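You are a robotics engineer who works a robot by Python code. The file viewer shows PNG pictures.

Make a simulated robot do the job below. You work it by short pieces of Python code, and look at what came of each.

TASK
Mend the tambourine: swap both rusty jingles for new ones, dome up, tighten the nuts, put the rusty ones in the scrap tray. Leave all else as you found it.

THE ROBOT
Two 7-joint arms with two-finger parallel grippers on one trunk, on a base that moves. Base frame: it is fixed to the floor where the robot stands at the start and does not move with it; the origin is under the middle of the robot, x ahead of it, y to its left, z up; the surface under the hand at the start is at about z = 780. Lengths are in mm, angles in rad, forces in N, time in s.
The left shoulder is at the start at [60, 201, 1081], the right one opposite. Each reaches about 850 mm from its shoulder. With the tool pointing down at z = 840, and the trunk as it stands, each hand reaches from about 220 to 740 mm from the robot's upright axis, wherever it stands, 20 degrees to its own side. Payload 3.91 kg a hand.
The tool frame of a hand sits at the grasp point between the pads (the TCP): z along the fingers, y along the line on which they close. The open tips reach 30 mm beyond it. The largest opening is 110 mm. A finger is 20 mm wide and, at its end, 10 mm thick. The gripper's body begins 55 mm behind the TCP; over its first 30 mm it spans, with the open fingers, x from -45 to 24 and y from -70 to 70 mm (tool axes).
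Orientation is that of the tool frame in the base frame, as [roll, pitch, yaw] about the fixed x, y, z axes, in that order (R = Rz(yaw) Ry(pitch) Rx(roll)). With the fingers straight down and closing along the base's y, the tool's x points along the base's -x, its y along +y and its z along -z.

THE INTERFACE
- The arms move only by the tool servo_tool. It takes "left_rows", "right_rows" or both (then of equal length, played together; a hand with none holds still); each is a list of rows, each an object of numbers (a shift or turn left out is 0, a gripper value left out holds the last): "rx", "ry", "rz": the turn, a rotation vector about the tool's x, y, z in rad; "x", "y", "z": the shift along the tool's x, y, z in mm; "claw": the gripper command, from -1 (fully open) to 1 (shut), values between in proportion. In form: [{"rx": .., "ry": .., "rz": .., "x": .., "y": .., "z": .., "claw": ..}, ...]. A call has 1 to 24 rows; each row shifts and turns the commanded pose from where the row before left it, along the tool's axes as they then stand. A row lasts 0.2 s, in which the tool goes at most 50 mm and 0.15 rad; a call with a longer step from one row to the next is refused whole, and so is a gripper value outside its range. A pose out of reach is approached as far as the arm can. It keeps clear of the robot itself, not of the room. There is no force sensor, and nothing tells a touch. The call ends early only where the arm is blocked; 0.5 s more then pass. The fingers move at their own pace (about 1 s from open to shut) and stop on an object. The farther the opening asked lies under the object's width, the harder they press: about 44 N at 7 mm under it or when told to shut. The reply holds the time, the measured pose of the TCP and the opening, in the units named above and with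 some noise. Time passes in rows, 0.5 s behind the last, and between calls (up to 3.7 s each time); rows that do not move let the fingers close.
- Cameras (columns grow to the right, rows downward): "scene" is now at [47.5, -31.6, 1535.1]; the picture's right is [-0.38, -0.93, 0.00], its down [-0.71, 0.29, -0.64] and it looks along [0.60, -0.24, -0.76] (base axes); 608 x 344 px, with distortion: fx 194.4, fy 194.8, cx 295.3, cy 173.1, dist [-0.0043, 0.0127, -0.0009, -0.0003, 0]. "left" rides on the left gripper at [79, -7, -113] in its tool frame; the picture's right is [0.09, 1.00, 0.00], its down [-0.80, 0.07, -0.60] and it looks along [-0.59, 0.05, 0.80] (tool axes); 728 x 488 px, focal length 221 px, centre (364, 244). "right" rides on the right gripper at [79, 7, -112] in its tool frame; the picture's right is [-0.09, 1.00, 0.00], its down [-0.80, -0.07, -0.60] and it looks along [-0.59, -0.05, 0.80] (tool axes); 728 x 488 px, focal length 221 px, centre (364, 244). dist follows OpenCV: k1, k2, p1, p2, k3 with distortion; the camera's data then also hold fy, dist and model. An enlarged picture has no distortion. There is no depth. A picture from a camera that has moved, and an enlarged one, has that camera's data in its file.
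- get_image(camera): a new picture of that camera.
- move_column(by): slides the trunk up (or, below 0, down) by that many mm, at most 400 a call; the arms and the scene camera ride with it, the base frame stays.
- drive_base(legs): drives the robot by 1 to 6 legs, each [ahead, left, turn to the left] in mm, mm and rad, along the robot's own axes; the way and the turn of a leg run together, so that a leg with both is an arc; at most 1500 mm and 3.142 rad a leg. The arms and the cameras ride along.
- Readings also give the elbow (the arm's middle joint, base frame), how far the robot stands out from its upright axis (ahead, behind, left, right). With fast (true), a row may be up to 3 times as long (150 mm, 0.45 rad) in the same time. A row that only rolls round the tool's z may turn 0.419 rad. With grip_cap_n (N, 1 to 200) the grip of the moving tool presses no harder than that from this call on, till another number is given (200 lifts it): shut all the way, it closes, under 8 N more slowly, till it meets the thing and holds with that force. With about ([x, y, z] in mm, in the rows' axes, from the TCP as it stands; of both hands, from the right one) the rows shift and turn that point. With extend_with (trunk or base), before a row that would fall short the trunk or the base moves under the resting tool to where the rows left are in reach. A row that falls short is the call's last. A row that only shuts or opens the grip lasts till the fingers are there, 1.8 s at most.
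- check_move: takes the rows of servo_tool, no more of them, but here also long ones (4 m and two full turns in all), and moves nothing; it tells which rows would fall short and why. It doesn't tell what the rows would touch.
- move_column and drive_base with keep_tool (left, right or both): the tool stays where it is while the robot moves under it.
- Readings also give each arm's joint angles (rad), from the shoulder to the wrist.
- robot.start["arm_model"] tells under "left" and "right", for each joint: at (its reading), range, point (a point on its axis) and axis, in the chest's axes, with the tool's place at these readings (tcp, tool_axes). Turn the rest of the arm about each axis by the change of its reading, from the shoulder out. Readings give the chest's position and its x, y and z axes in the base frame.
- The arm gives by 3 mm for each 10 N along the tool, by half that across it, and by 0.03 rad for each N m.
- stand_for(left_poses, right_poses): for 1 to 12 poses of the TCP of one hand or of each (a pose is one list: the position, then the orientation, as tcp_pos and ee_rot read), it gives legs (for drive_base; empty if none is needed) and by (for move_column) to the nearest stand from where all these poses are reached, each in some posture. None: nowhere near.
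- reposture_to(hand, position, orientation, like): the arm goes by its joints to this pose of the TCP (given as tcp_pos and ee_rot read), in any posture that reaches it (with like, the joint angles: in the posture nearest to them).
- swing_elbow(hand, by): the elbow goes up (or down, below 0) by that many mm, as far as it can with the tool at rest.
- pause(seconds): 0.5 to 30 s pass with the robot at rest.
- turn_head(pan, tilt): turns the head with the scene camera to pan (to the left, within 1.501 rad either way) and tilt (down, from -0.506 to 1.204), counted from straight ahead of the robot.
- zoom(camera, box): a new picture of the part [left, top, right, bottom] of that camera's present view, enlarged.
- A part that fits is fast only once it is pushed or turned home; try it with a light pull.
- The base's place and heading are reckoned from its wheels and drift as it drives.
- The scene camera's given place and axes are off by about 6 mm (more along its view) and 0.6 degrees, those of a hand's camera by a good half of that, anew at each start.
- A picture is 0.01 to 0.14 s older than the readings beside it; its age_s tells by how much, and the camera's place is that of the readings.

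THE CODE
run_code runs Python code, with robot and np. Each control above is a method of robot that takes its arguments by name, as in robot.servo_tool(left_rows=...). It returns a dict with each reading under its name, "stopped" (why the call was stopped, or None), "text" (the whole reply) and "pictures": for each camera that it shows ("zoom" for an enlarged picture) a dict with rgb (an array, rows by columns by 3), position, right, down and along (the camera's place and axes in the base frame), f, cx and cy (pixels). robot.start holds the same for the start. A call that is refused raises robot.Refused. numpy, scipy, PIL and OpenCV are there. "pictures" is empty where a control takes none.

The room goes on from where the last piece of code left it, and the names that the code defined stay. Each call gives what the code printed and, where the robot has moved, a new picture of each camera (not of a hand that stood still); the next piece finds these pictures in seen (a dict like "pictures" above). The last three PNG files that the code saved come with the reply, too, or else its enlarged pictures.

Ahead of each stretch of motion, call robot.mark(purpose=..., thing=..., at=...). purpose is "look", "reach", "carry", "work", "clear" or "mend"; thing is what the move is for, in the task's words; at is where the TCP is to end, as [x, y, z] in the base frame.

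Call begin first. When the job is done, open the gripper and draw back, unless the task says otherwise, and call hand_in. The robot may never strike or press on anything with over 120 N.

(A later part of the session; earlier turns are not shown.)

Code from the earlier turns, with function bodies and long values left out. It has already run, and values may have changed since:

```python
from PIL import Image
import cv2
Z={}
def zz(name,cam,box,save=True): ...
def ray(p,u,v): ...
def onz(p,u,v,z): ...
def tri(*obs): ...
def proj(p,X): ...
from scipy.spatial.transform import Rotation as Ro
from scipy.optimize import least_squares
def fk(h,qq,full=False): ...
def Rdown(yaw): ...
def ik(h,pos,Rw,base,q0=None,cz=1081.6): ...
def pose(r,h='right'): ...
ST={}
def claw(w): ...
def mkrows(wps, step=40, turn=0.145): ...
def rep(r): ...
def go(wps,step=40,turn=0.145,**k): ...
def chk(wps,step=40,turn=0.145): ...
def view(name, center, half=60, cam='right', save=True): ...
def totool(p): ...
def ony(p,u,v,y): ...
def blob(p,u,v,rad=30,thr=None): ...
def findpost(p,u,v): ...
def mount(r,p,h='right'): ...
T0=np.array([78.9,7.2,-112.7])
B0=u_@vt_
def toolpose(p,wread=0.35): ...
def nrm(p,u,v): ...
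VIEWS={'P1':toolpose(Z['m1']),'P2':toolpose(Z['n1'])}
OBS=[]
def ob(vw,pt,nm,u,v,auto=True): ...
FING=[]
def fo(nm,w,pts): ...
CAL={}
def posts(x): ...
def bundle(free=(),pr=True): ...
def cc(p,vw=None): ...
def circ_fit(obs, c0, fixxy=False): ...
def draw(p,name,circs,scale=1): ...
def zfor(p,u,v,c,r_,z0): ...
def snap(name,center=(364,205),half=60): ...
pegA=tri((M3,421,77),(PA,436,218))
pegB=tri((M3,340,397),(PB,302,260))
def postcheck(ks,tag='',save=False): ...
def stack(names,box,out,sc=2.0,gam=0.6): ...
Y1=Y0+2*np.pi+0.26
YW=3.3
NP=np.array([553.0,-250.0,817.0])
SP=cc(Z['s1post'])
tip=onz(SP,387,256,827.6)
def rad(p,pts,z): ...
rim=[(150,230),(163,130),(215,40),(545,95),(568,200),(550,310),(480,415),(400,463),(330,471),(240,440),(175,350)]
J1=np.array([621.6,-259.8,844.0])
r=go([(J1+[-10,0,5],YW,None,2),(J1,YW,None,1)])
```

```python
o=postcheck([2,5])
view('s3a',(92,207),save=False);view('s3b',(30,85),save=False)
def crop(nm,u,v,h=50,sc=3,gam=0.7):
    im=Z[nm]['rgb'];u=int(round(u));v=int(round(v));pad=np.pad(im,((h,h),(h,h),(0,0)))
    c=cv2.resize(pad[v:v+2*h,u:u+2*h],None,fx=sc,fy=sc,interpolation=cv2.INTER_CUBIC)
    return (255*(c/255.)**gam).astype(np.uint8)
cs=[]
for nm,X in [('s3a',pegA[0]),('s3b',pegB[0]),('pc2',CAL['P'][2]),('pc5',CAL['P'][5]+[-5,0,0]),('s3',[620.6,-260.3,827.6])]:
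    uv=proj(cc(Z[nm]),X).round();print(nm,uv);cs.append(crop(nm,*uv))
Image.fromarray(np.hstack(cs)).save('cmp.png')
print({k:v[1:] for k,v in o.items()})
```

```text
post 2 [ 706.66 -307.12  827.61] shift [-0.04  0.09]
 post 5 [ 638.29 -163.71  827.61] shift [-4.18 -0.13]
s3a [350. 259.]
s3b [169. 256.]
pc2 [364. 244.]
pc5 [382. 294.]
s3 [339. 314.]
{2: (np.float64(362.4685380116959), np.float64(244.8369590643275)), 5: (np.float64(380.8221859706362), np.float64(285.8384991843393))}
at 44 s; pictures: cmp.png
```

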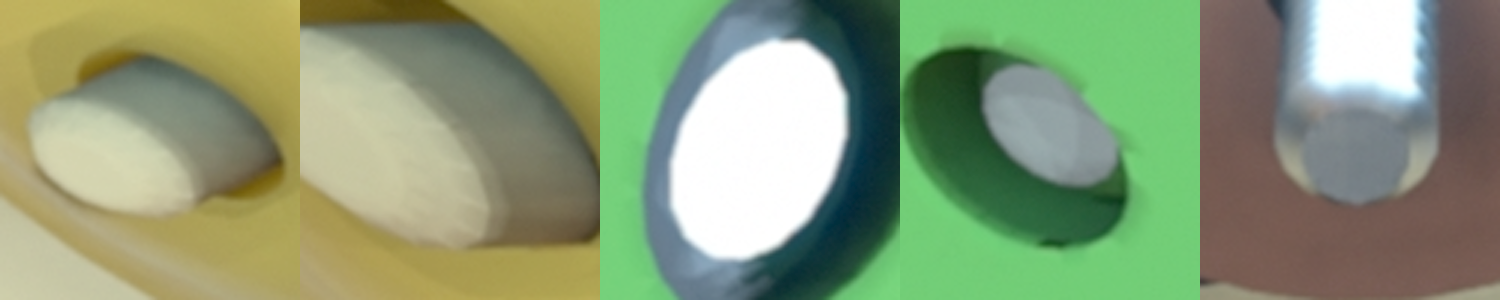

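```python
EP={'P1':0,'P2':0,'P3':0}
def addview(vw,nm,ep): VIEWS[vw]=toolpose(Z[nm]);EP[vw]=ep
addview('s1','s1post',1);addview('s3','s3',1)
OBS+=[('s1',1,nrm(Z['s1post'],387,256)),('s3',1,nrm(Z['s3'],340.7,315.7)),('s3',2,nrm(Z['pc2'],362.5,244.8)),('s3',5,nrm(Z['pc5'],382,285.5))]
fo('s3',50.0,{(1,-1):(112,198),(-1,-1):(143,345),(1,1):(573,161),(-1,1):(570,318)})
def bundle(pr=True):
    vn=list(VIEWS);ne=max(EP.values())+1
    def unpack(x):
        Tm=T0+x[:3];Bm=B0@Ro.from_rotvec(x[3:6]/1000).as_matrix()
        PP=[];o=10
        for e in range(ne): PP.append(posts([x[o],x[o+1],x[8],x[o+2],x[9]]));o+=3
        W={}
        for n in vn:
            t,Rr=VIEWS[n];W[n]=(t+x[o:o+3],Ro.from_rotvec(x[o+3:o+6]/1000).as_matrix()@Rr);o+=6
        return Tm,Bm,PP,W
    def f(x):
        Tm,Bm,PP,W=unpack(x);res=[]
        for vw,pt,xy in OBS:
            t,Rr=W[vw];c=Bm@(Rr.T@(PP[EP[vw]][pt]-t)-Tm);res+=list((c[:2]/c[2]-xy)/0.0007)
        for sx,sy,w,xy in FING:
            c=Bm@(np.array([sx*x[6],sy*(w/2+x[7]),30])-Tm);res+=list((c[:2]/c[2]-xy)/0.003)
        res+=list(x[:3]/3.5)+list(x[3:6]/6)+[(x[6]-9.7)/0.7,(x[7]-0.5)/0.7]
        o=10+3*ne
        for n in vn: res+=list(x[o:o+3]/0.45)+list(x[o+3:o+6]/1.4);o+=6
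        for e in range(1,ne): res+=list((x[10+3*e:13+3*e]-x[7+3*e:10+3*e])/[30,30,.3])
        return np.array(res)
    x0=np.r_[-7,1.5,1.3,-4,2,4,9.6,.8,82.7,827.6,np.tile([698,-225,-2.72],ne),np.zeros(6*len(vn))]
    s=least_squares(f,x0,x_scale='jac');Tm,Bm,PP,W=unpack(s.x)
    cov=np.linalg.inv(s.jac.T@s.jac);sd=np.sqrt(np.diag(cov))
    CAL.update(T=Tm,B=Bm,P=PP[-1],PP=PP,W=W,x=s.x,cov=cov)
    if pr:
        print('cost %.1f'%s.cost,'x',s.x[:10],'sd',sd[:10]);print('epochs',s.x[10:10+3*ne].reshape(-1,3)[-2:]*[1,1,180/np.pi])
        for k in PP[-1]: print(k,PP[-1][k])
        print('obs res',s.fun[:2*len(OBS)].round(1)[-24:])
        print('last view',vn[-1],W[vn[-1]][0],s.x[-6:])
bundle()
from scipy import ndimage as ni
def edgepts(p,c,r_,angs,sign=0,win=1.3,chan=None):
    # subpixel strongest edge along the radial line, near the projected circle
    im=ni.gaussian_filter(p['rgb'].astype(float),(1,1,0));out=[]
    for a in angs:
        d=np.array([np.cos(a),np.sin(a),0]);s=np.linspace(-win,win,61)
        uv=proj(p,np.array(c)+np.outer(r_+s,d))
        if uv.min()<3 or uv[:,0].max()>724 or uv[:,1].max()>484: continue
        v=np.stack([ni.map_coordinates(im[...,k],[uv[:,1],uv[:,0]],order=1) for k in range(3)],1)
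        g=np.gradient(v,axis=0);g=np.linalg.norm(g,axis=1) if chan is None else -g@np.array(chan)
        i=np.argmax(g)
        if 2<i<58:
            w=np.clip(g-0.6*g[i],0,None)*(np.abs(np.arange(61)-i)<8);out.append((w@uv)/w.sum())
    return np.array(out)
def rimfit(obs,c0):
    def f(x):
        return np.concatenate([[np.linalg.norm((onz(p,u,v,x[2])-x[:3])[:2])-x[3] for u,v in pts] for p,pts in obs])
    s=least_squares(f,list(c0)+[18.1],loss='soft_l1',f_scale=0.1);return s.x,np.median(np.abs(s.fun))
ang=np.radians(np.arange(0,360,5))
obs=[]
for nm,vw in [('m1','P1'),('n1','P2'),('p1','P3')]:
    p=cc(Z[nm],vw);c=np.r_[CAL['PP'][0][1][:2],809];az=np.arctan2(*(p['position']-c)[1::-1])
    obs.append((p,edgepts(p,c,18.15,az+np.radians(np.arange(-115,116,5)),win=0.7,chan=(1,0,0))))
print('epoch0',rimfit(obs,c))
obs=[]
for nm,vw in [('s1post','s1'),('s3','s3')]:
    p=cc(Z[nm],vw);c=np.array([620.7,-259.9,809]);obs.append((p,edgepts(p,c,18.15,ang,win=0.7,chan=(1,0,0))))
x,e=rimfit(obs,c);print('epoch1',x,e)
draw(obs[1][0],'chk',[(x[:3],x[3],(0,255,0)),(x[:3]-[0,0,3],x[3],(255,0,0))],2)
```

```text
cost 13.5 x [ -6.89   1.21   1.42  -2.76   2.09   5.19   9.67   0.85  82.67 827.98] sd [0.55 0.33 0.81 1.42 2.32 2.67 0.13 0.21 0.44 0.65]
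epochs [[ 697.84 -224.92 -155.87]
 [ 695.48 -224.58 -154.46]]
1 [ 620.89 -260.21  827.98]
2 [ 706.32 -306.53  827.98]
3 [ 776.77 -239.59  827.98]
4 [ 734.88 -151.91  827.98]
5 [ 638.54 -164.65  827.98]
obs res [-0.   0.1  0.1 -0.   0.3 -0.3 -0.6 -0.   0.3  0.4 -0.4  0.6  0.2  0.4  0.2 -0.5  0.  -0.1 -0.9 -0.5  0.2  0.1  0.5  0.2]
last view s3 [ 621.31 -260.87  845.05] [-0.25  0.11 -0.67 -0.5  -0.1   0.  ]
epoch0 (array([ 622.41, -258.72,  809.25,   18.16]), np.float64(0.04646554036842332))
epoch1 [ 620.87 -259.84  809.18   18.21] 0.07316462872439722
at 44 s; pictures: chk.png
```

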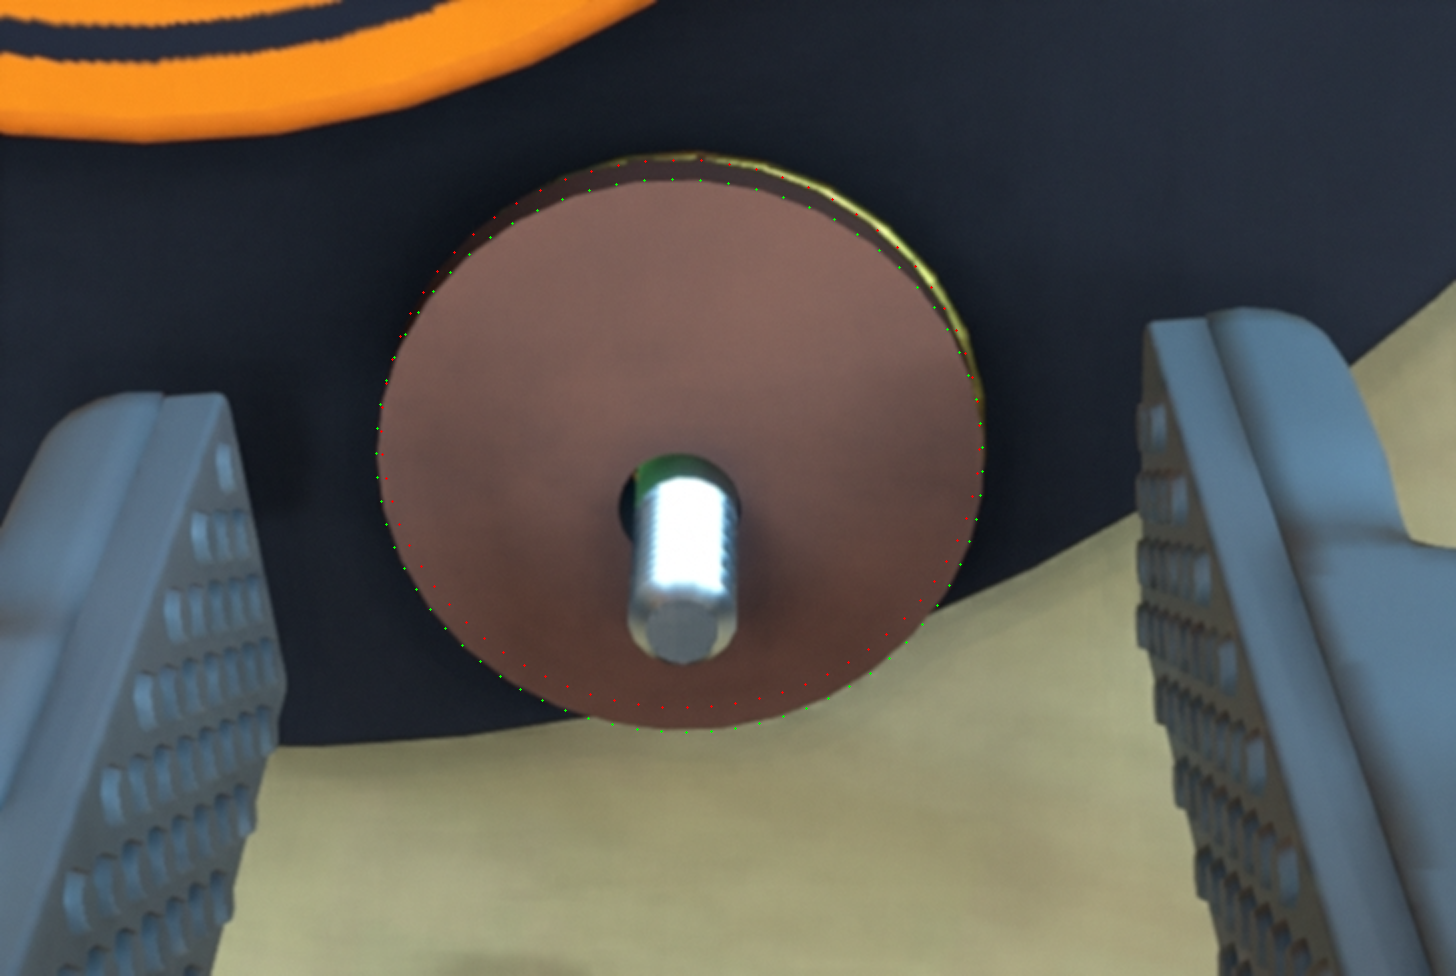

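```python
def findhole(p,X,r_=3.3,search=4.0):
    im=ni.gaussian_filter(p['rgb'].astype(float),(1,1,0));G=im[...,1]-0.5*(im[...,0]+im[...,2])
    a=np.radians(np.arange(0,360,10));D=np.c_[np.cos(a),np.sin(a),0*a]
    def samp(c,rr):
        uv=proj(p,c+rr*D);return ni.map_coordinates(G,[uv[:,1],uv[:,0]],order=1,mode='nearest')
    best=None
    for dx in np.arange(-search,search+.01,.4):
        for dy in np.arange(-search,search+.01,.4):
            c=np.array(X)+[dx,dy,0];s=np.mean(np.minimum(samp(c,r_+.6),70)-np.minimum(samp(c,r_-.6),70))+0.3*np.percentile(samp(c,r_+1),10)
            if best is None or s>best[0]: best=(s,c)
    c=best[1]
    for it in range(2):
        pts=edgepts(p,c,r_,a,win=0.8,chan=(.5,-1,.5))
        Y=np.array([onz(p,u,v,c[2]) for u,v in pts])[:,:2]
        s=least_squares(lambda x:np.linalg.norm(Y-x[:2],axis=1)-x[2],np.r_[c[:2],r_],loss='soft_l1',f_scale=0.05);c=np.r_[s.x[:2],c[2]]
    return c,s.x[2],np.median(np.abs(s.fun))
HZ=2.3
for nm,vw,k in [('m1','P1',1),('m2','P1',5),('m2','P1',4),('n1','P2',1),('n5','P2',5),('n3','P2',3),('n2','P2',2),('p1','P3',1),('p5','P3',5),('p2','P3',2),('pc2','s3',2),('pc5','s3',5)]:
    X=CAL['PP'][EP[vw]][k]+[0,0,HZ];p=cc(Z[nm],vw);c,r_,e=findhole(p,X);print(nm,k,(c-X)[:2],round(r_,2),round(e,3),'view dir',((X-p['position'])/(p['position'][2]-X[2]))[:2])
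def findtip(p,X,search=3.0):
    # bare post: fit the tip's circle by edge strength
    im=ni.gaussian_filter(p['rgb'].astype(float),(1,1,0));a=np.radians(np.arange(0,360,10));D=np.c_[np.cos(a),np.sin(a),0*a]
    def samp(c,rr):
        uv=proj(p,c+rr*D);return np.stack([ni.map_coordinates(im[...,k],[uv[:,1],uv[:,0]],order=1,mode='nearest') for k in range(3)],1)
    best=None;c0=np.array(X,float)
    for st,rg in [(.25,search),(.05,.3)]:
        for dx in np.arange(-rg,rg+.01,st):
            for dy in np.arange(-rg,rg+.01,st):
                c=c0+[dx,dy,0];i=samp(c,1.75);s=np.mean(np.sqrt(np.linalg.norm(samp(c,2.35)-i,axis=1)))-0.25*np.std(i,axis=0).mean()
                if best is None or s>best[0]: best=(s,c)
        c0=best[1]
    return best[1]
for nm,vw in [('s1post','s1'),('s3','s3')]: print(findtip(cc(Z[nm],vw),CAL['P'][1]+[1,1,0])-CAL['P'][1])
```

```text
m1 1 [-0.09  0.07] 3.31 0.018 view dir [ 0.4  -0.28]
m2 5 [-0.16 -0.14] 3.3 0.025 view dir [0.51 0.23]
m2 4 [-0.74 -0.19] 3.26 0.069 view dir [1.02 0.29]
n1 1 [0.02 0.09] 3.31 0.036 view dir [-0.05 -0.47]
n5 5 [-0.05 -0.07] 3.37 0.006 view dir [0.07 0.09]
n3 3 [-0.37  0.16] 3.35 0.034 view dir [ 0.87 -0.37]
n2 2 [-0.24  0.41] 3.31 0.027 view dir [ 0.45 -0.76]
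p1 1 [0.19 0.02] 3.32 0.034 view dir [-0.47  0.04]
p5 5 [0.03 0.01] 3.35 0.014 view dir [-0.34  0.67]
p2 2 [0.31 0.12] 3.37 0.01 view dir [ 0.09 -0.29]
pc2 2 [ 0.04 -0.08] 3.38 0.013 view dir [ 0.1  -0.39]
pc5 5 [ 0.15 -0.2 ] 3.37 0.015 view dir [-0.44  0.74]
[-0.05  0.15  0.  ]
[ 0.05 -0.05  0.  ]
at 44 s; pictures: none, as the robot has not moved
```

```python
HZ=1.9
BARE={1}
def locate(tag,ks=(1,2,3,4,5),ep=None,guess=None,rebuild=True,pr=False):
    full=robot.get_image(camera='right')['pictures']['right'];full['tcp']=pose(ST['r']);c=cc(full);n=0
    Z[tag]=full;VIEWS[tag]=toolpose(full);EP[tag]=max(EP.values()) if ep is None else ep
    Pg=guess or CAL['P']
    for k in ks:
        X=Pg[k]+[0,0,0 if k in BARE else HZ]
        if (X-c['position'])@c['along']<=20: continue
        u,v=proj(c,X)
        if not(12<u<716 and 12<v<255): continue
        p=view('%s_%d'%(tag,k),(u,v),save=False);cp=cc(p)
        if k in BARE: Y=findtip(cp,X);ok=True;info=''
        else:
            Y,r_,e=findhole(cp,X);ok=abs(r_-3.33)<0.2 and e<0.1;info=(round(r_,2),round(e,3))
        print(' post',k,(Y-X)[:2],info,'' if ok else 'REJECTED')
        if ok: OBS.append((tag,k if k in BARE else 10+k,nrm(p,*proj(cp,Y))));n+=1
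    if rebuild:
        bundle(pr=pr);t,Rr=CAL['W'][tag];print(' tool',t,'tips',t+30*Rr[:,2],'minus cmd',t-ST['p'],'cost %.1f'%CAL['cost'])
        return t,Rr
_posts0=posts
def posts(x):
    d=_posts0(x);d.update({10+k:d[k]+[0,0,HZ] for k in range(1,6)});return d
_b0=bundle
def bundle(pr=True):
    import io,contextlib
    f=io.StringIO()
    with contextlib.redirect_stdout(f): _b0(True)
    s=f.getvalue();CAL['cost']=float(s.split()[1])
    if pr: print('\n'.join(l for l in s.split('\n') if not l[:2] in('11','12','13','14','15')))
OBS=[o_ for o_ in OBS if o_[0] in('s1','s3') and o_[1]==1]
for nm,vw,k in [('m1','P1',1),('m2','P1',5),('m2','P1',4),('n1','P2',1),('n5','P2',5),('n3','P2',3),('n2','P2',2),('p1','P3',1),('p5','P3',5),('p2','P3',2),('pc2','s3',2),('pc5','s3',5)]:
    X=CAL['PP'][EP[vw]][k]+[0,0,HZ];p=cc(Z[nm],vw);c,r_,e=findhole(p,X);OBS.append((vw,10+k,nrm(p,*proj(p,c))))
bundle()
J1=np.array([621.2,-258.9,836.5])
r=go([(J1,YW,claw(46),2)])
t,Rr=locate('s4')
snap('s4z',(364,205));
```

```text
cost 10.9 x [ -6.49   1.23   1.68  -2.79   5.05   5.06   9.68   0.84  82.57 828.27] sd [0.55 0.33 0.81 1.42 2.28 2.68 0.13 0.21 0.44 0.64]
epochs [[ 697.87 -224.92 -155.82]
 [ 695.53 -224.64 -154.48]]
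1 [ 621.02 -260.21  828.27]
2 [ 706.33 -306.5   828.27]
3 [ 776.72 -239.67  828.27]
4 [ 734.91 -152.07  828.27]
5 [ 638.68 -164.77  828.27]
obs res [-0.   0.  -0.1 -0.2  0.3  0.2  0.  -0.1  0.1  0.  -0.1  0.   0.1  0.   0.2 -0.1 -0.3  0.3  0.2 -0.  -0.   0.1  0.2  0. ]
last view s3 [ 621.29 -260.81  845.1 ] [-0.27  0.17 -0.63 -0.17  0.14  0.  ]

t 44.8 tcp [ 620.4 -259.3  837.2] err [-0.8 -0.4  0.7] rot err mrad [ 2. -1. -0.] yaw 3.300 w 46.4 q [ 0.94  0.81  0.57  1.52 -0.93  0.92 -2.81] stop None
 post 1 [-0.2  0.7]  
 post 2 [0.32 0.3 ] (np.float64(3.4), np.float64(0.011)) 
 post 5 [-0.05  1.27] (np.float64(3.39), np.float64(0.016)) 
 tool [ 620.43 -259.28  837.48] tips [ 620.45 -259.23  807.48] minus cmd [-0.77 -0.38  0.98] cost 12.8
s4z cam-based tcp [ 620.77 -258.62  838.41] err [-0.43  0.28  1.91] [ 1. -1.  2.]
at 45 s; pictures: scene, right, s4z.png
```

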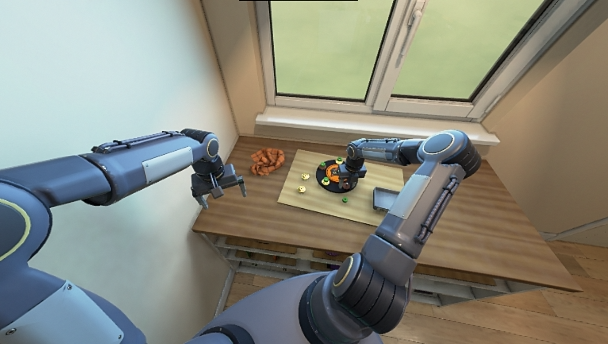

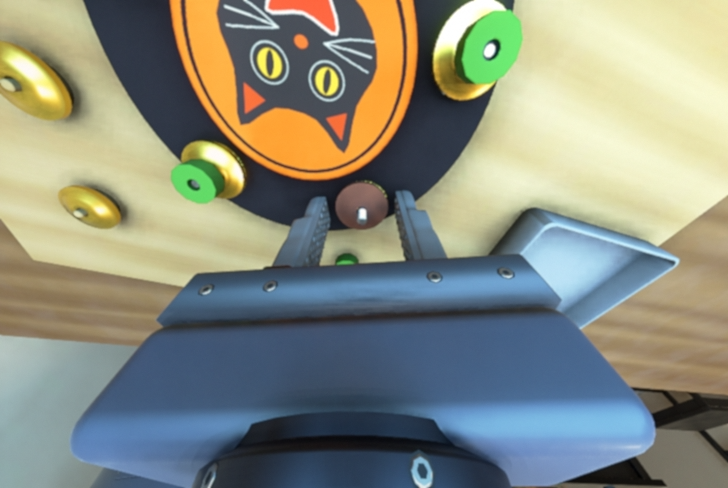

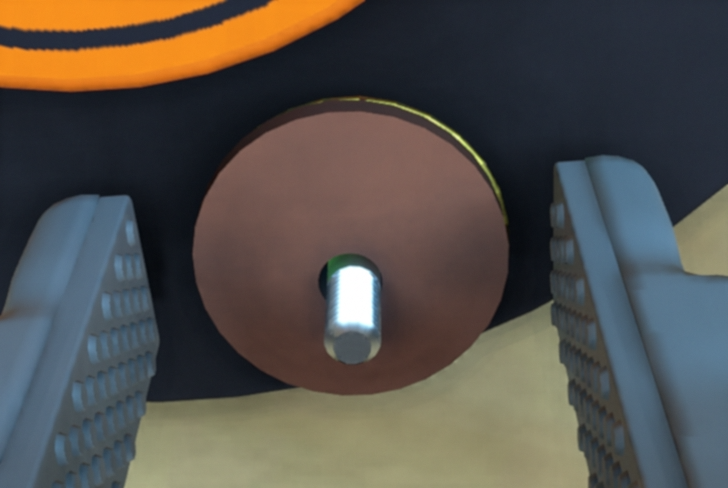

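```python
r=go([(J1,YW,1.0,1)],grip_cap_n=15)
snap('s5',(364,205))
if 31<r['right_width']<38:
    robot.mark(purpose='carry',thing='near rusty jingle',at=[556,-445,832])
    r=go([(J1+[0.2,-0.3,8],YW,None,2)])
    snap('s6',(364,205))
```

```text
t 46.5 tcp [ 620.6 -259.2  837.3] err [-0.6 -0.3  0.8] rot err mrad [ 2.  4. -0.] yaw 3.300 w 35.5 q [ 0.94  0.82  0.57  1.51 -0.93  0.93 -2.82] stop None
s5 cam-based tcp [ 621.   -259.43  837.82] err [-0.2  -0.53  1.32] [2. 4. 3.]
t 47.5 tcp [ 620.4 -258.8  844.3] err [-1.   0.4 -0.2] rot err mrad [1. 0. 1.] yaw 3.300 w 33.5 q [ 0.94  0.8   0.58  1.52 -0.92  0.94 -2.82] stop None
s6 cam-based tcp [ 620.24 -259.35  845.85] err [-1.16 -0.15  1.35] [-0.  2.  0.]
at 48 s; pictures: scene, right, s5.png, s6.png
```

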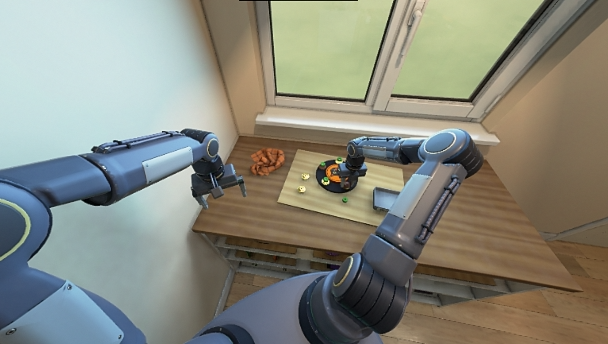

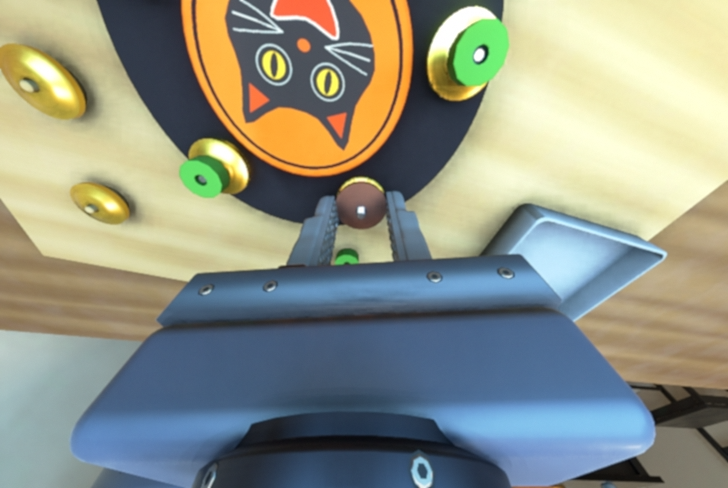

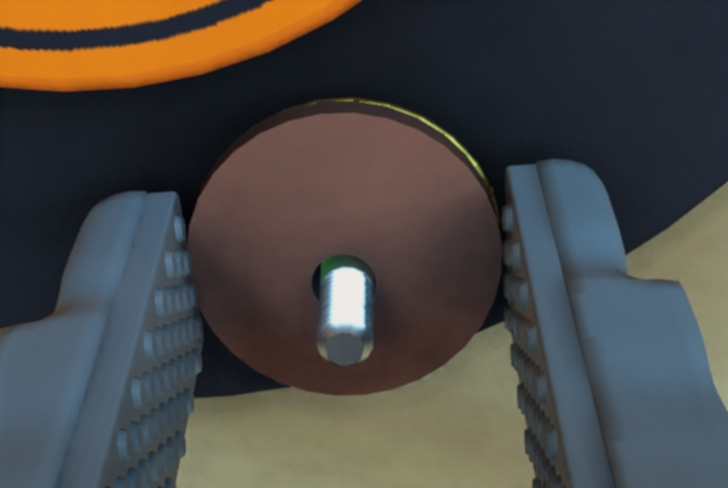

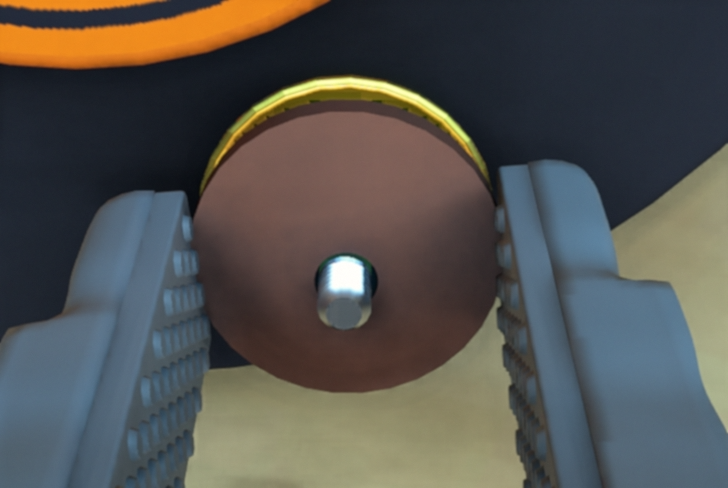

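```python
TA=np.array([535.5,-439.0,820.5]);YT=2.72
chk([((621,-259,868),YW,None),(TA+[0,0,40],YT,None),(TA,YT,None)])
robot.mark(purpose='carry',thing='near rusty jingle',at=list(TA))
r=go([((621.4,-259.3,866),YW,None,2),(TA+[8,15,42],YT,None),(TA+[0,0,14],YT,None,1),(TA,YT,None,2)])
snap('t1',(364,205))
```

```text
every row is in reach
t 50.1 tcp [ 534.3 -438.7  821.8] err [-1.2  0.3  1.3] rot err mrad [-3.  4.  2.] yaw 2.720 w 33.5 q [ 1.35  0.69  0.5   1.6  -0.77  0.76 -2.73] stop None
t1 cam-based tcp [ 534.44 -439.89  821.46] err [-1.06 -0.89  0.96] [-2.  3.  3.]
at 50 s; pictures: scene, right, t1.png
```

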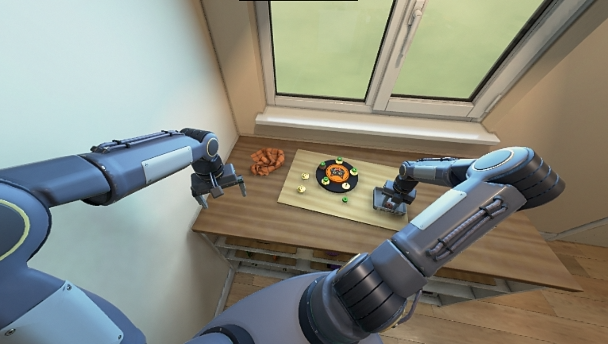

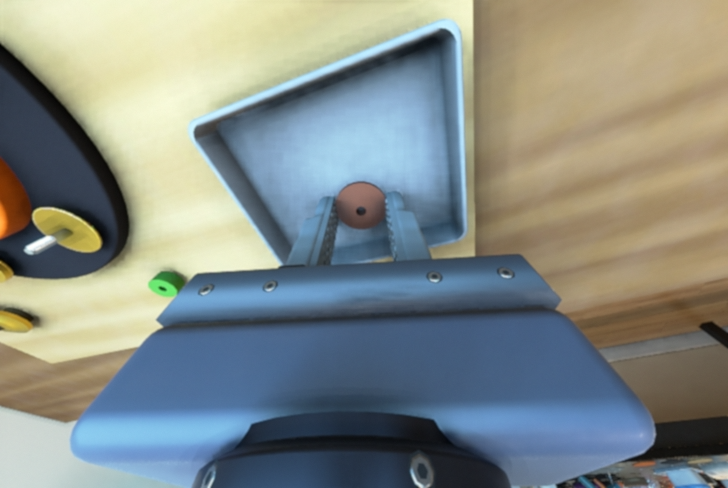

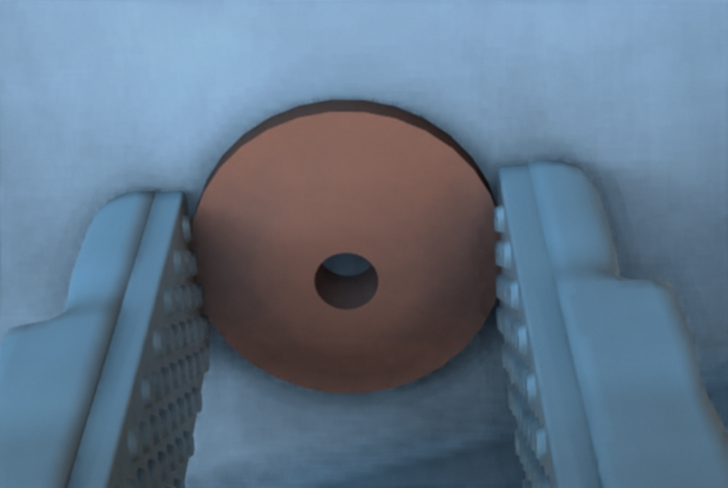

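```python
view('t1n',(167,283),45);view('t1p',(62,232),60)
M3=cc(Z['m3'],'P1');PA=cc(Z['pa'],'P3');PB=cc(Z['pb'],'P3');S3A=cc(Z['s3a'],'s3');Q3A=cc(Z['q3a']);Q3B=cc(Z['q3b'])
rA=[(PA,[(353,150),(372,117),(410,106),(470,119),(530,155),(575,205),(586,245),(565,273),(520,279),(460,262),(400,225),(365,185)]),(M3,[(321,120),(330,75),(355,35),(360,169),(400,155),(440,115),(468,70),(479,25)]),(Q3A,[(170,340),(190,280),(250,205),(340,135),(430,90),(500,77),(550,100),(563,145),(540,215),(470,290),(380,360),(290,398),(210,395)])]
rB=[(PB,[(168,135),(185,85),(225,67),(300,76),(380,118),(450,180),(505,255),(533,330),(515,387),(460,406),(400,395),(310,345),(225,260),(182,190)]),(M3,[(268,415),(280,380),(310,350),(350,335),(380,345),(386,372),(365,415),(300,447),(275,437)]),(Q3B,[(231,300),(250,250),(310,195),(390,163),(450,160),(495,180),(503,210),(470,270),(400,322),(310,348),(255,340)])]
JA=circ_fit(rA,[597,-51,797]);JB=circ_fit(rB,[677,-67,797]);print(JA,JB)
S2=cc(Z['s2']);c,r_,e=findhole(S2,np.array([551.5,-250,801.5]));print('nut',c,r_,e)
T1N=cc(Z['t1n']);c2,r_,e=findhole(T1N,np.array([551.5,-250,801.5]));print('nut',c2,r_,e)
print(tri((S2,*proj(S2,c)),(T1N,*proj(T1N,c2))))
```

```text
(array([597.43, -53.05, 798.32,  17.76]), np.float64(1.1217558140216752)) (array([676.57, -68.39, 797.8 ,  17.92]), np.float64(0.945601107483423))
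nut [ 552.87 -250.23  801.5 ] 3.3299949539313154 0.013980990718404307
nut [ 553.2  -252.24  801.5 ] 3.318344781367129 0.02863512258505585
(array([ 552.62, -250.26,  800.44]), [0.21, 0.21])
at 50 s; pictures: t1n.png, t1p.png
```

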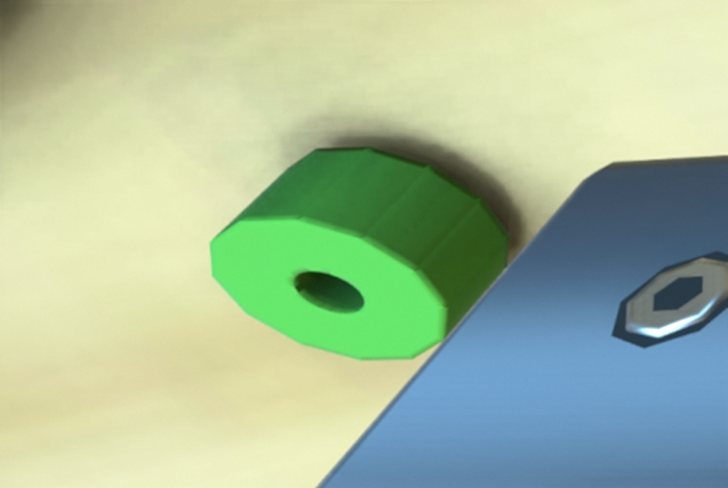

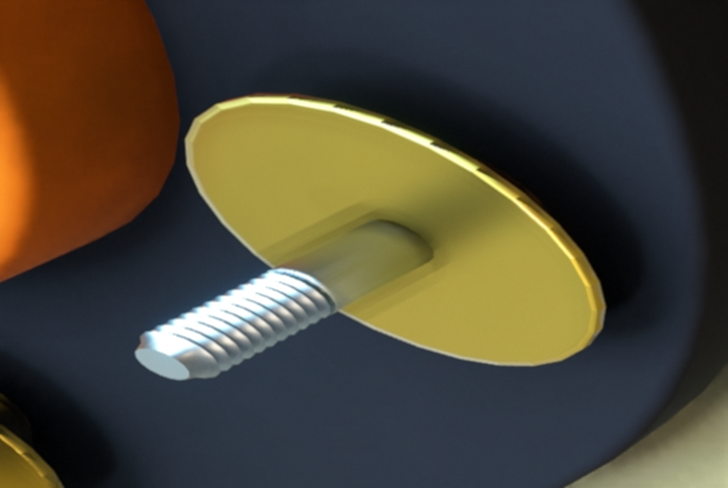

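```python
robot.mark(purpose='clear',thing='near rusty jingle',at=list(TA+[0,0,42]))
r=go([(TA,YT,claw(48),1),(TA+[2,8,42],YT,None,2)])
snap('t2',(364,190))
JAp=np.array([598.2,-51.6,832.0])
robot.mark(purpose='reach',thing='new jingle',at=[598,-52,824])
r=go([((585,-110,862),YW-0.05,None),(JAp+[-1,-8,16],YW,None),(JAp,YW,None,1)])
snap('t3',(364,205))
```

```text
t 51.8 tcp [ 536.7 -430.2  863. ] err [-0.8  0.8  0.5] rot err mrad [-3.  5.  2.] yaw 2.720 w 47.8 q [ 1.35  0.59  0.55  1.62 -0.71  0.83 -2.75] stop None
t2 cam-based tcp [ 537.67 -429.81  863.67] err [0.17 1.19 1.17] [-2.  5.  1.]
t 54.7 tcp [595.7 -51.7 832.5] err [-2.5 -0.1  0.5] rot err mrad [-5. -3. -4.] yaw 3.300 w 47.8 q [ 0.49  0.96  0.53  1.53 -1.02  0.96 -2.31] stop None
t3 cam-based tcp [596.07 -51.46 832.81] err [-2.13  0.14  0.81] [-5. -0. -1.]
at 55 s; pictures: scene, right, t2.png, t3.png
```

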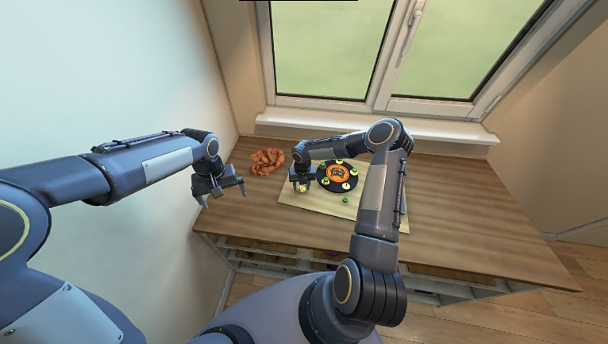

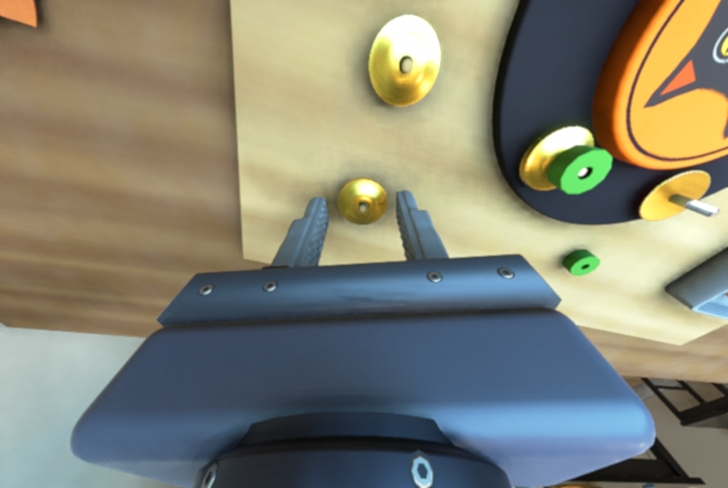

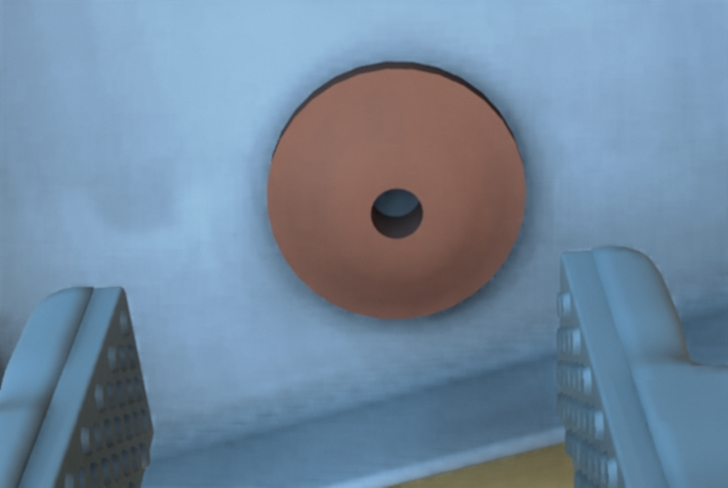

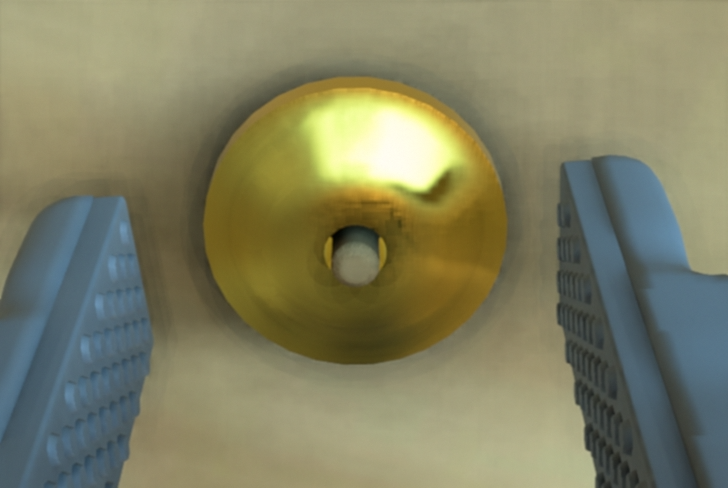

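```python
RJ=18.18
def jfit(p,c0,fixz=False,r_=RJ):
    # silhouette of the rim: top edge on the far half, bottom edge (3 mm lower) on the near half
    c=np.array(c0,float)
    for win in (2.2,0.9):
        az=np.arctan2(*(p['position']-c)[1::-1])
        far=edgepts(p,c,r_,az+np.radians(np.arange(95,266,5)),win=win)
        near=edgepts(p,c-[0,0,3],r_+.2,az+np.radians(np.arange(-65,66,5)),win=min(win,1.0) if win<1 else win,chan=(1,1,-2.5))
        def f(x):
            z=c0[2] if fixz else x[2]
            return np.r_[[np.linalg.norm(onz(p,u,v,z)[:2]-x[:2])-r_ for u,v in far],[np.linalg.norm(onz(p,u,v,z-3)[:2]-x[:2])-r_ for u,v in near],1e-4*(x[2]-c0[2])]
        s=least_squares(f,c,loss='soft_l1',f_scale=0.08);c=s.x.copy()
        if fixz: c[2]=c0[2]
    return c,np.median(np.abs(s.fun))
t,Rr=locate('t3f',ks=(1,5))
T3=cc(Z['t3'],'t3f')
ca,e=jfit(T3,[597.3,-52.2,797.5]);print(ca,e,jfit(T3,[597.3,-52.2,797.5],True))
draw(T3,'chk',[(ca,RJ,(0,0,255)),(ca-[0,0,3],RJ,(255,0,0)),(ca+[0,0,5.5],3.65,(0,0,255))],2)
view('t3b',(405,62),80)
T3B=cc(Z['t3b'],'t3f');cb,e=jfit(T3B,[676.6,-68,797.5],True);print(cb,e,jfit(T3B,[676.6,-68,797.5]))
```

```text
post 5 [-0.76 -0.33] (np.float64(3.38), np.float64(0.022)) 
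 tool [596.18 -51.52 832.62] tips [596.21 -51.66 802.62] minus cmd [-2.02  0.08  0.62] cost 13.3
[596.41 -52.49 796.84] 0.027584562097841214 (array([596.75, -52.48, 797.5 ]), np.float64(0.08049709705744235))
[676.03 -68.4  797.5 ] 0.09534891693770398 (array([676.08, -68.55, 796.68]), np.float64(0.028805412098646954))
at 55 s; pictures: chk.png, t3b.png
```

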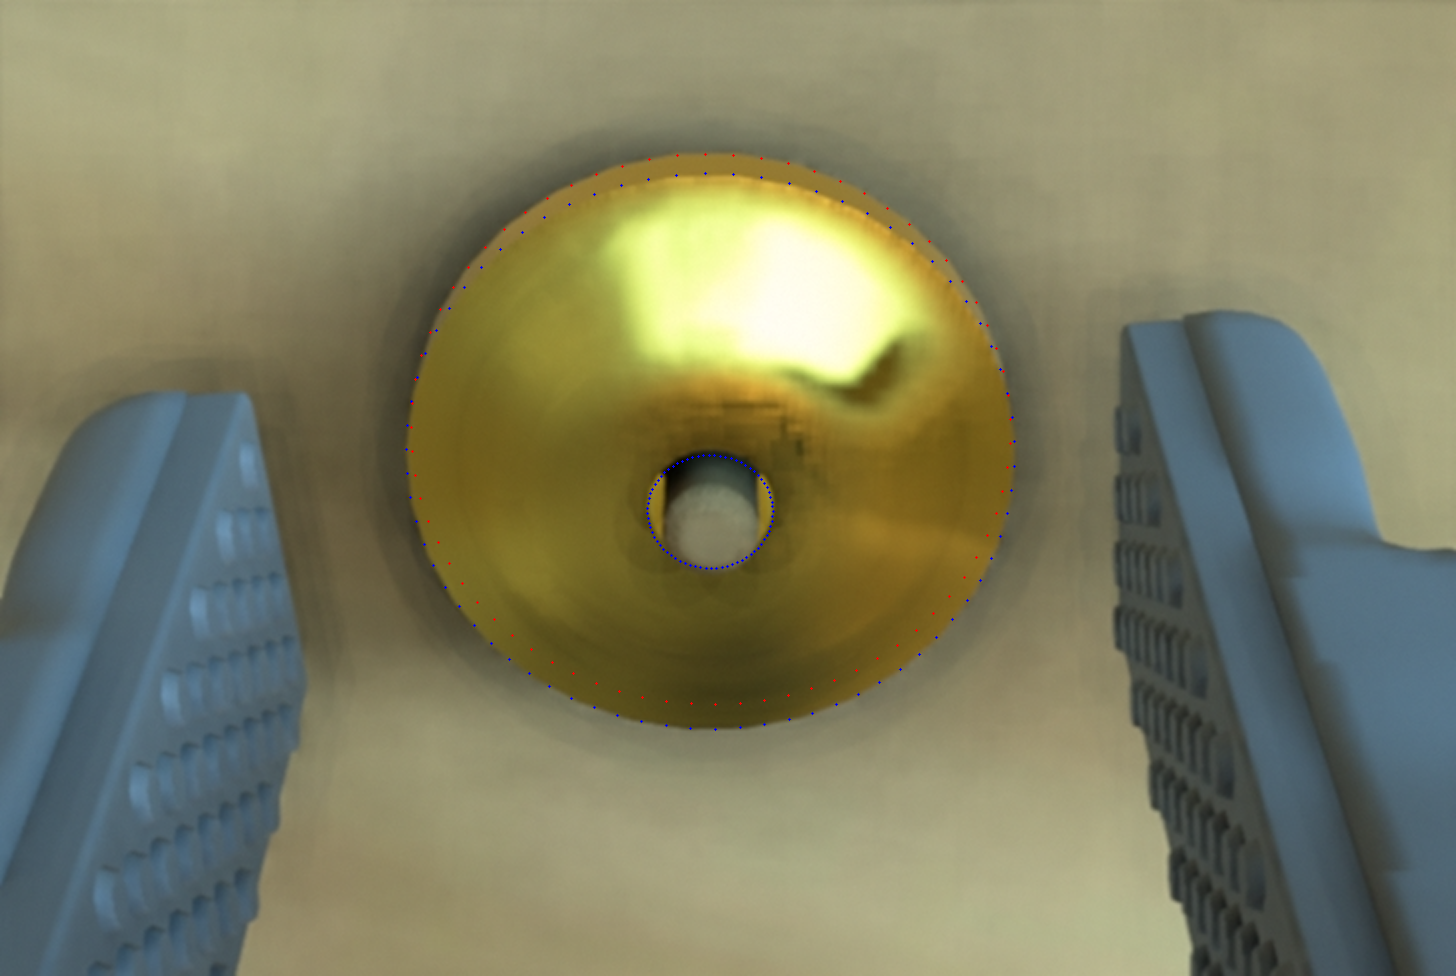

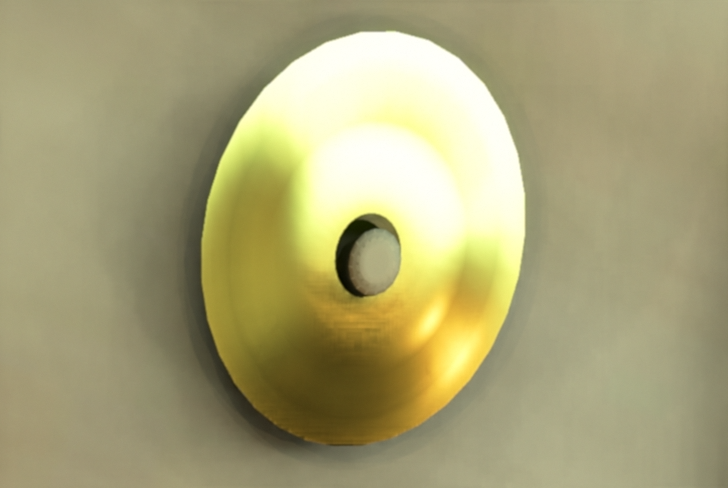

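```python
JAp=np.array([598.2,-52.4,823.2])
r=go([(JAp,YW,claw(44),2),(JAp,YW,1.0,1),(JAp,YW,1.0,1)],grip_cap_n=15)
snap('t4',(364,205))
if 31<r['right_width']<38:
    robot.mark(purpose='carry',thing='new jingle',at=[621,-260,838])
    H1=np.array([621.8,-259.6,862.5])
    r=go([(JAp+[0,0,16],YW,None,2),(JAp+[0,-12,44],YW,None,1),((612,-225,872),YW,None),(H1+[0,0,5],YW,None,1),(H1,YW,None,1)])
    snap('t5',(364,205))
```

```text
t 56.6 tcp [597.1 -53.2 826.6] err [-1.1 -0.8  3.4] rot err mrad [-4. -1. -2.] yaw 3.300 w 33.6 q [ 0.49  0.97  0.52  1.53 -1.03  0.94 -2.31] stop None
t4 cam-based tcp [596.38 -53.07 823.01] err [-1.82 -0.67 -0.19] [-4. -0.  1.]
t 59.0 tcp [ 620.6 -261.1  863.5] err [-1.2 -1.5  1. ] rot err mrad [-2. -0. -1.] yaw 3.300 w 33.6 q [ 0.94  0.76  0.6   1.52 -0.9   0.97 -2.83] stop None
t5 cam-based tcp [ 620.79 -260.73  863.25] err [-1.01 -1.13  0.75] [-2.  1.  0.]
at 59 s; pictures: scene, right, t4.png, t5.png
```

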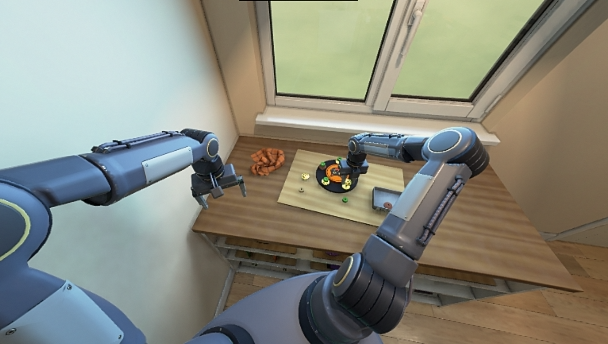

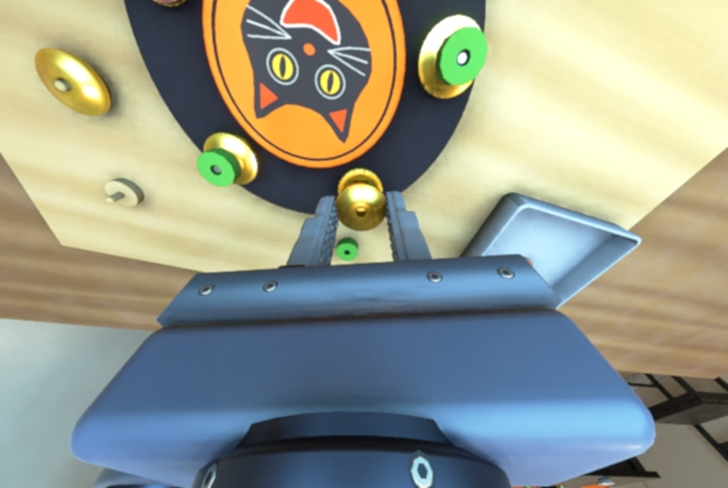

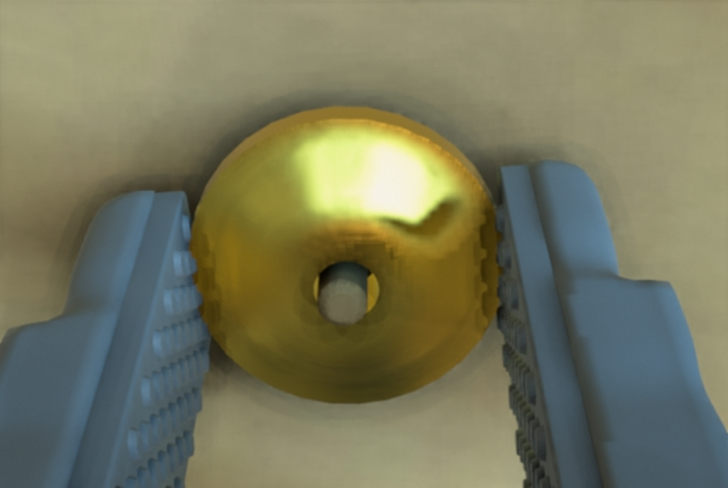

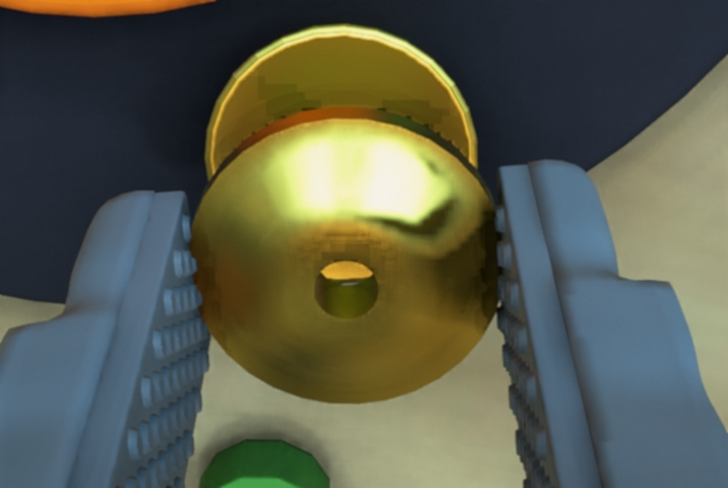

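```python
t,Rr=locate('t5f',ks=(2,5))
T4=cc(Z['t4']);t4,R4=T4['tool']
cj,e=jfit(T4,t4+R4@[0,0,26.5]);inh=R4.T@(cj-t4);print('in hand',inh,e)
T5=cc(Z['t5'],'t5f')
cj=t+Rr@inh;print('jingle rim centre',cj,'post',CAL['P'][1],'off',(cj-CAL['P'][1])[:2])
low=np.r_[CAL['P'][1][:2],806.3]
pts=edgepts(T5,low,18.2,np.radians(np.arange(-60,81,5)),win=1.2,chan=(1,1,0));print('lower',rad(T5,pts,806.3))
draw(T5,'chk',[(cj,RJ,(0,0,255)),(cj+[0,0,5.3],3.65,(0,0,255)),(low,18.2,(255,0,0))],2)
```

```text
post 2 [-0.72 -0.09] (np.float64(3.35), np.float64(0.01)) 
 post 5 [ 0.19 -0.23] (np.float64(3.33), np.float64(0.014)) 
 tool [ 621.04 -260.96  863.67] tips [ 621.03 -261.01  833.67] minus cmd [-0.76 -1.36  1.17] cost 17.4
in hand [ 0.15 -0.06 26.7 ] 0.03628124590029813
jingle rim centre [ 621.17 -260.92  836.97] post [ 620.9  -259.86  828.52] off [ 0.27 -1.06]
lower [ 620.96 -259.84   18.02]
at 59 s; pictures: chk.png
```

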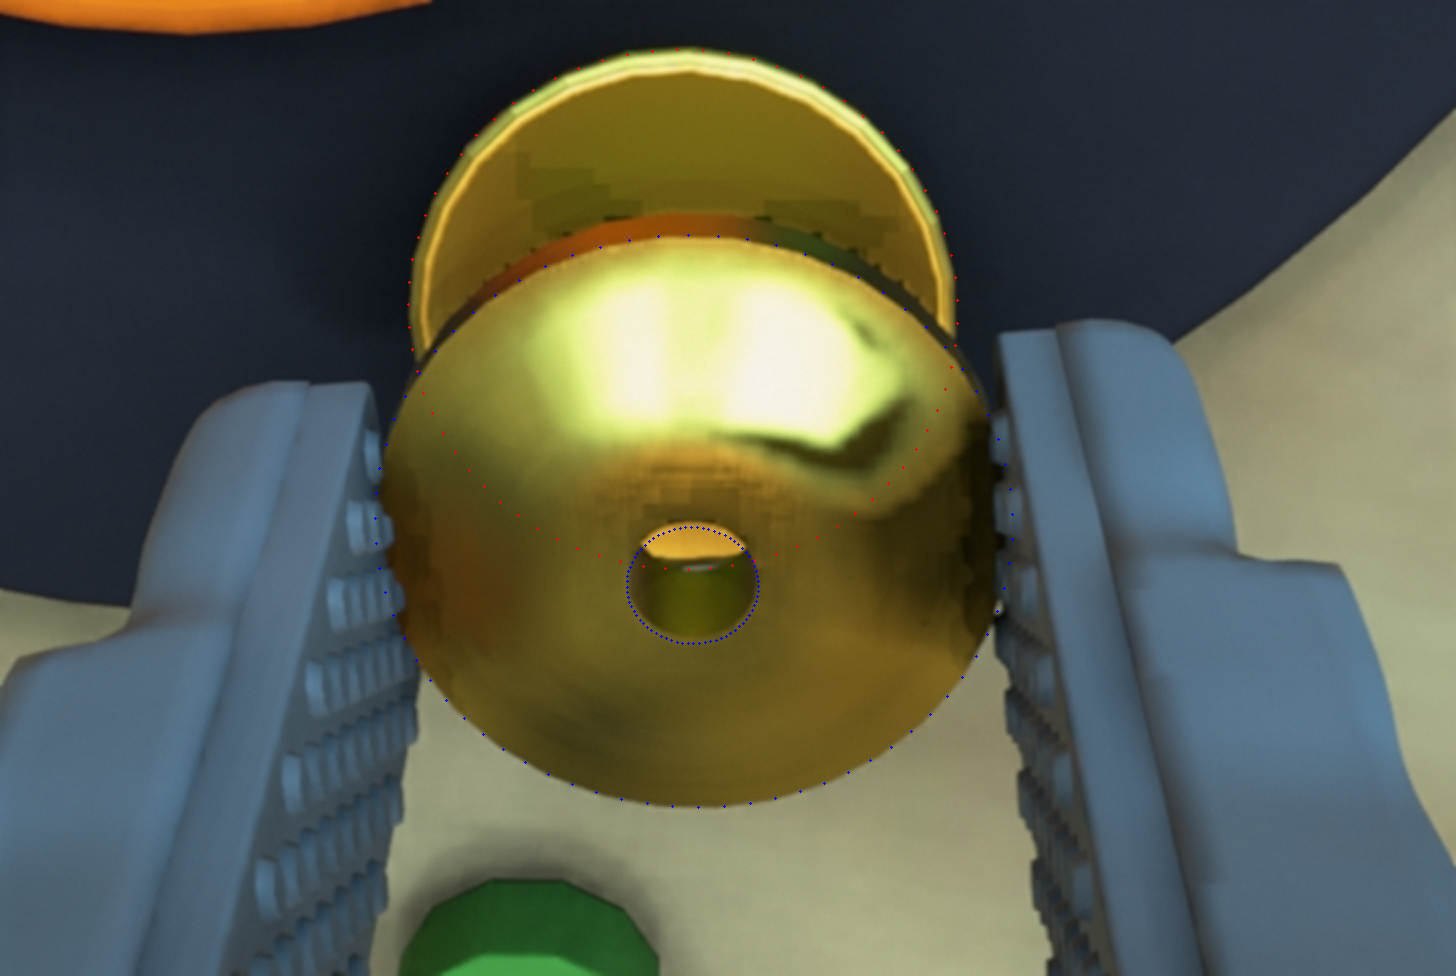

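```python
H1=np.array([621.55,-258.9,859.5])
r=go([(H1,YW,None,1),(H1+[0,0,-12.5],YW,None,4)])
snap('t6',(364,205))
```

```text
t 60.3 tcp [ 619.1 -258.8  847.5] err [-2.45  0.1   0.5 ] rot err mrad [-2. -0. -1.] yaw 3.300 w 33.6 q [ 0.94  0.79  0.58  1.52 -0.92  0.94 -2.81] stop None
t6 cam-based tcp [ 619.72 -260.31  847.  ] err [-1.83 -1.41  0.  ] [-3. -1.  1.]
at 60 s; pictures: scene, right, t6.png
```

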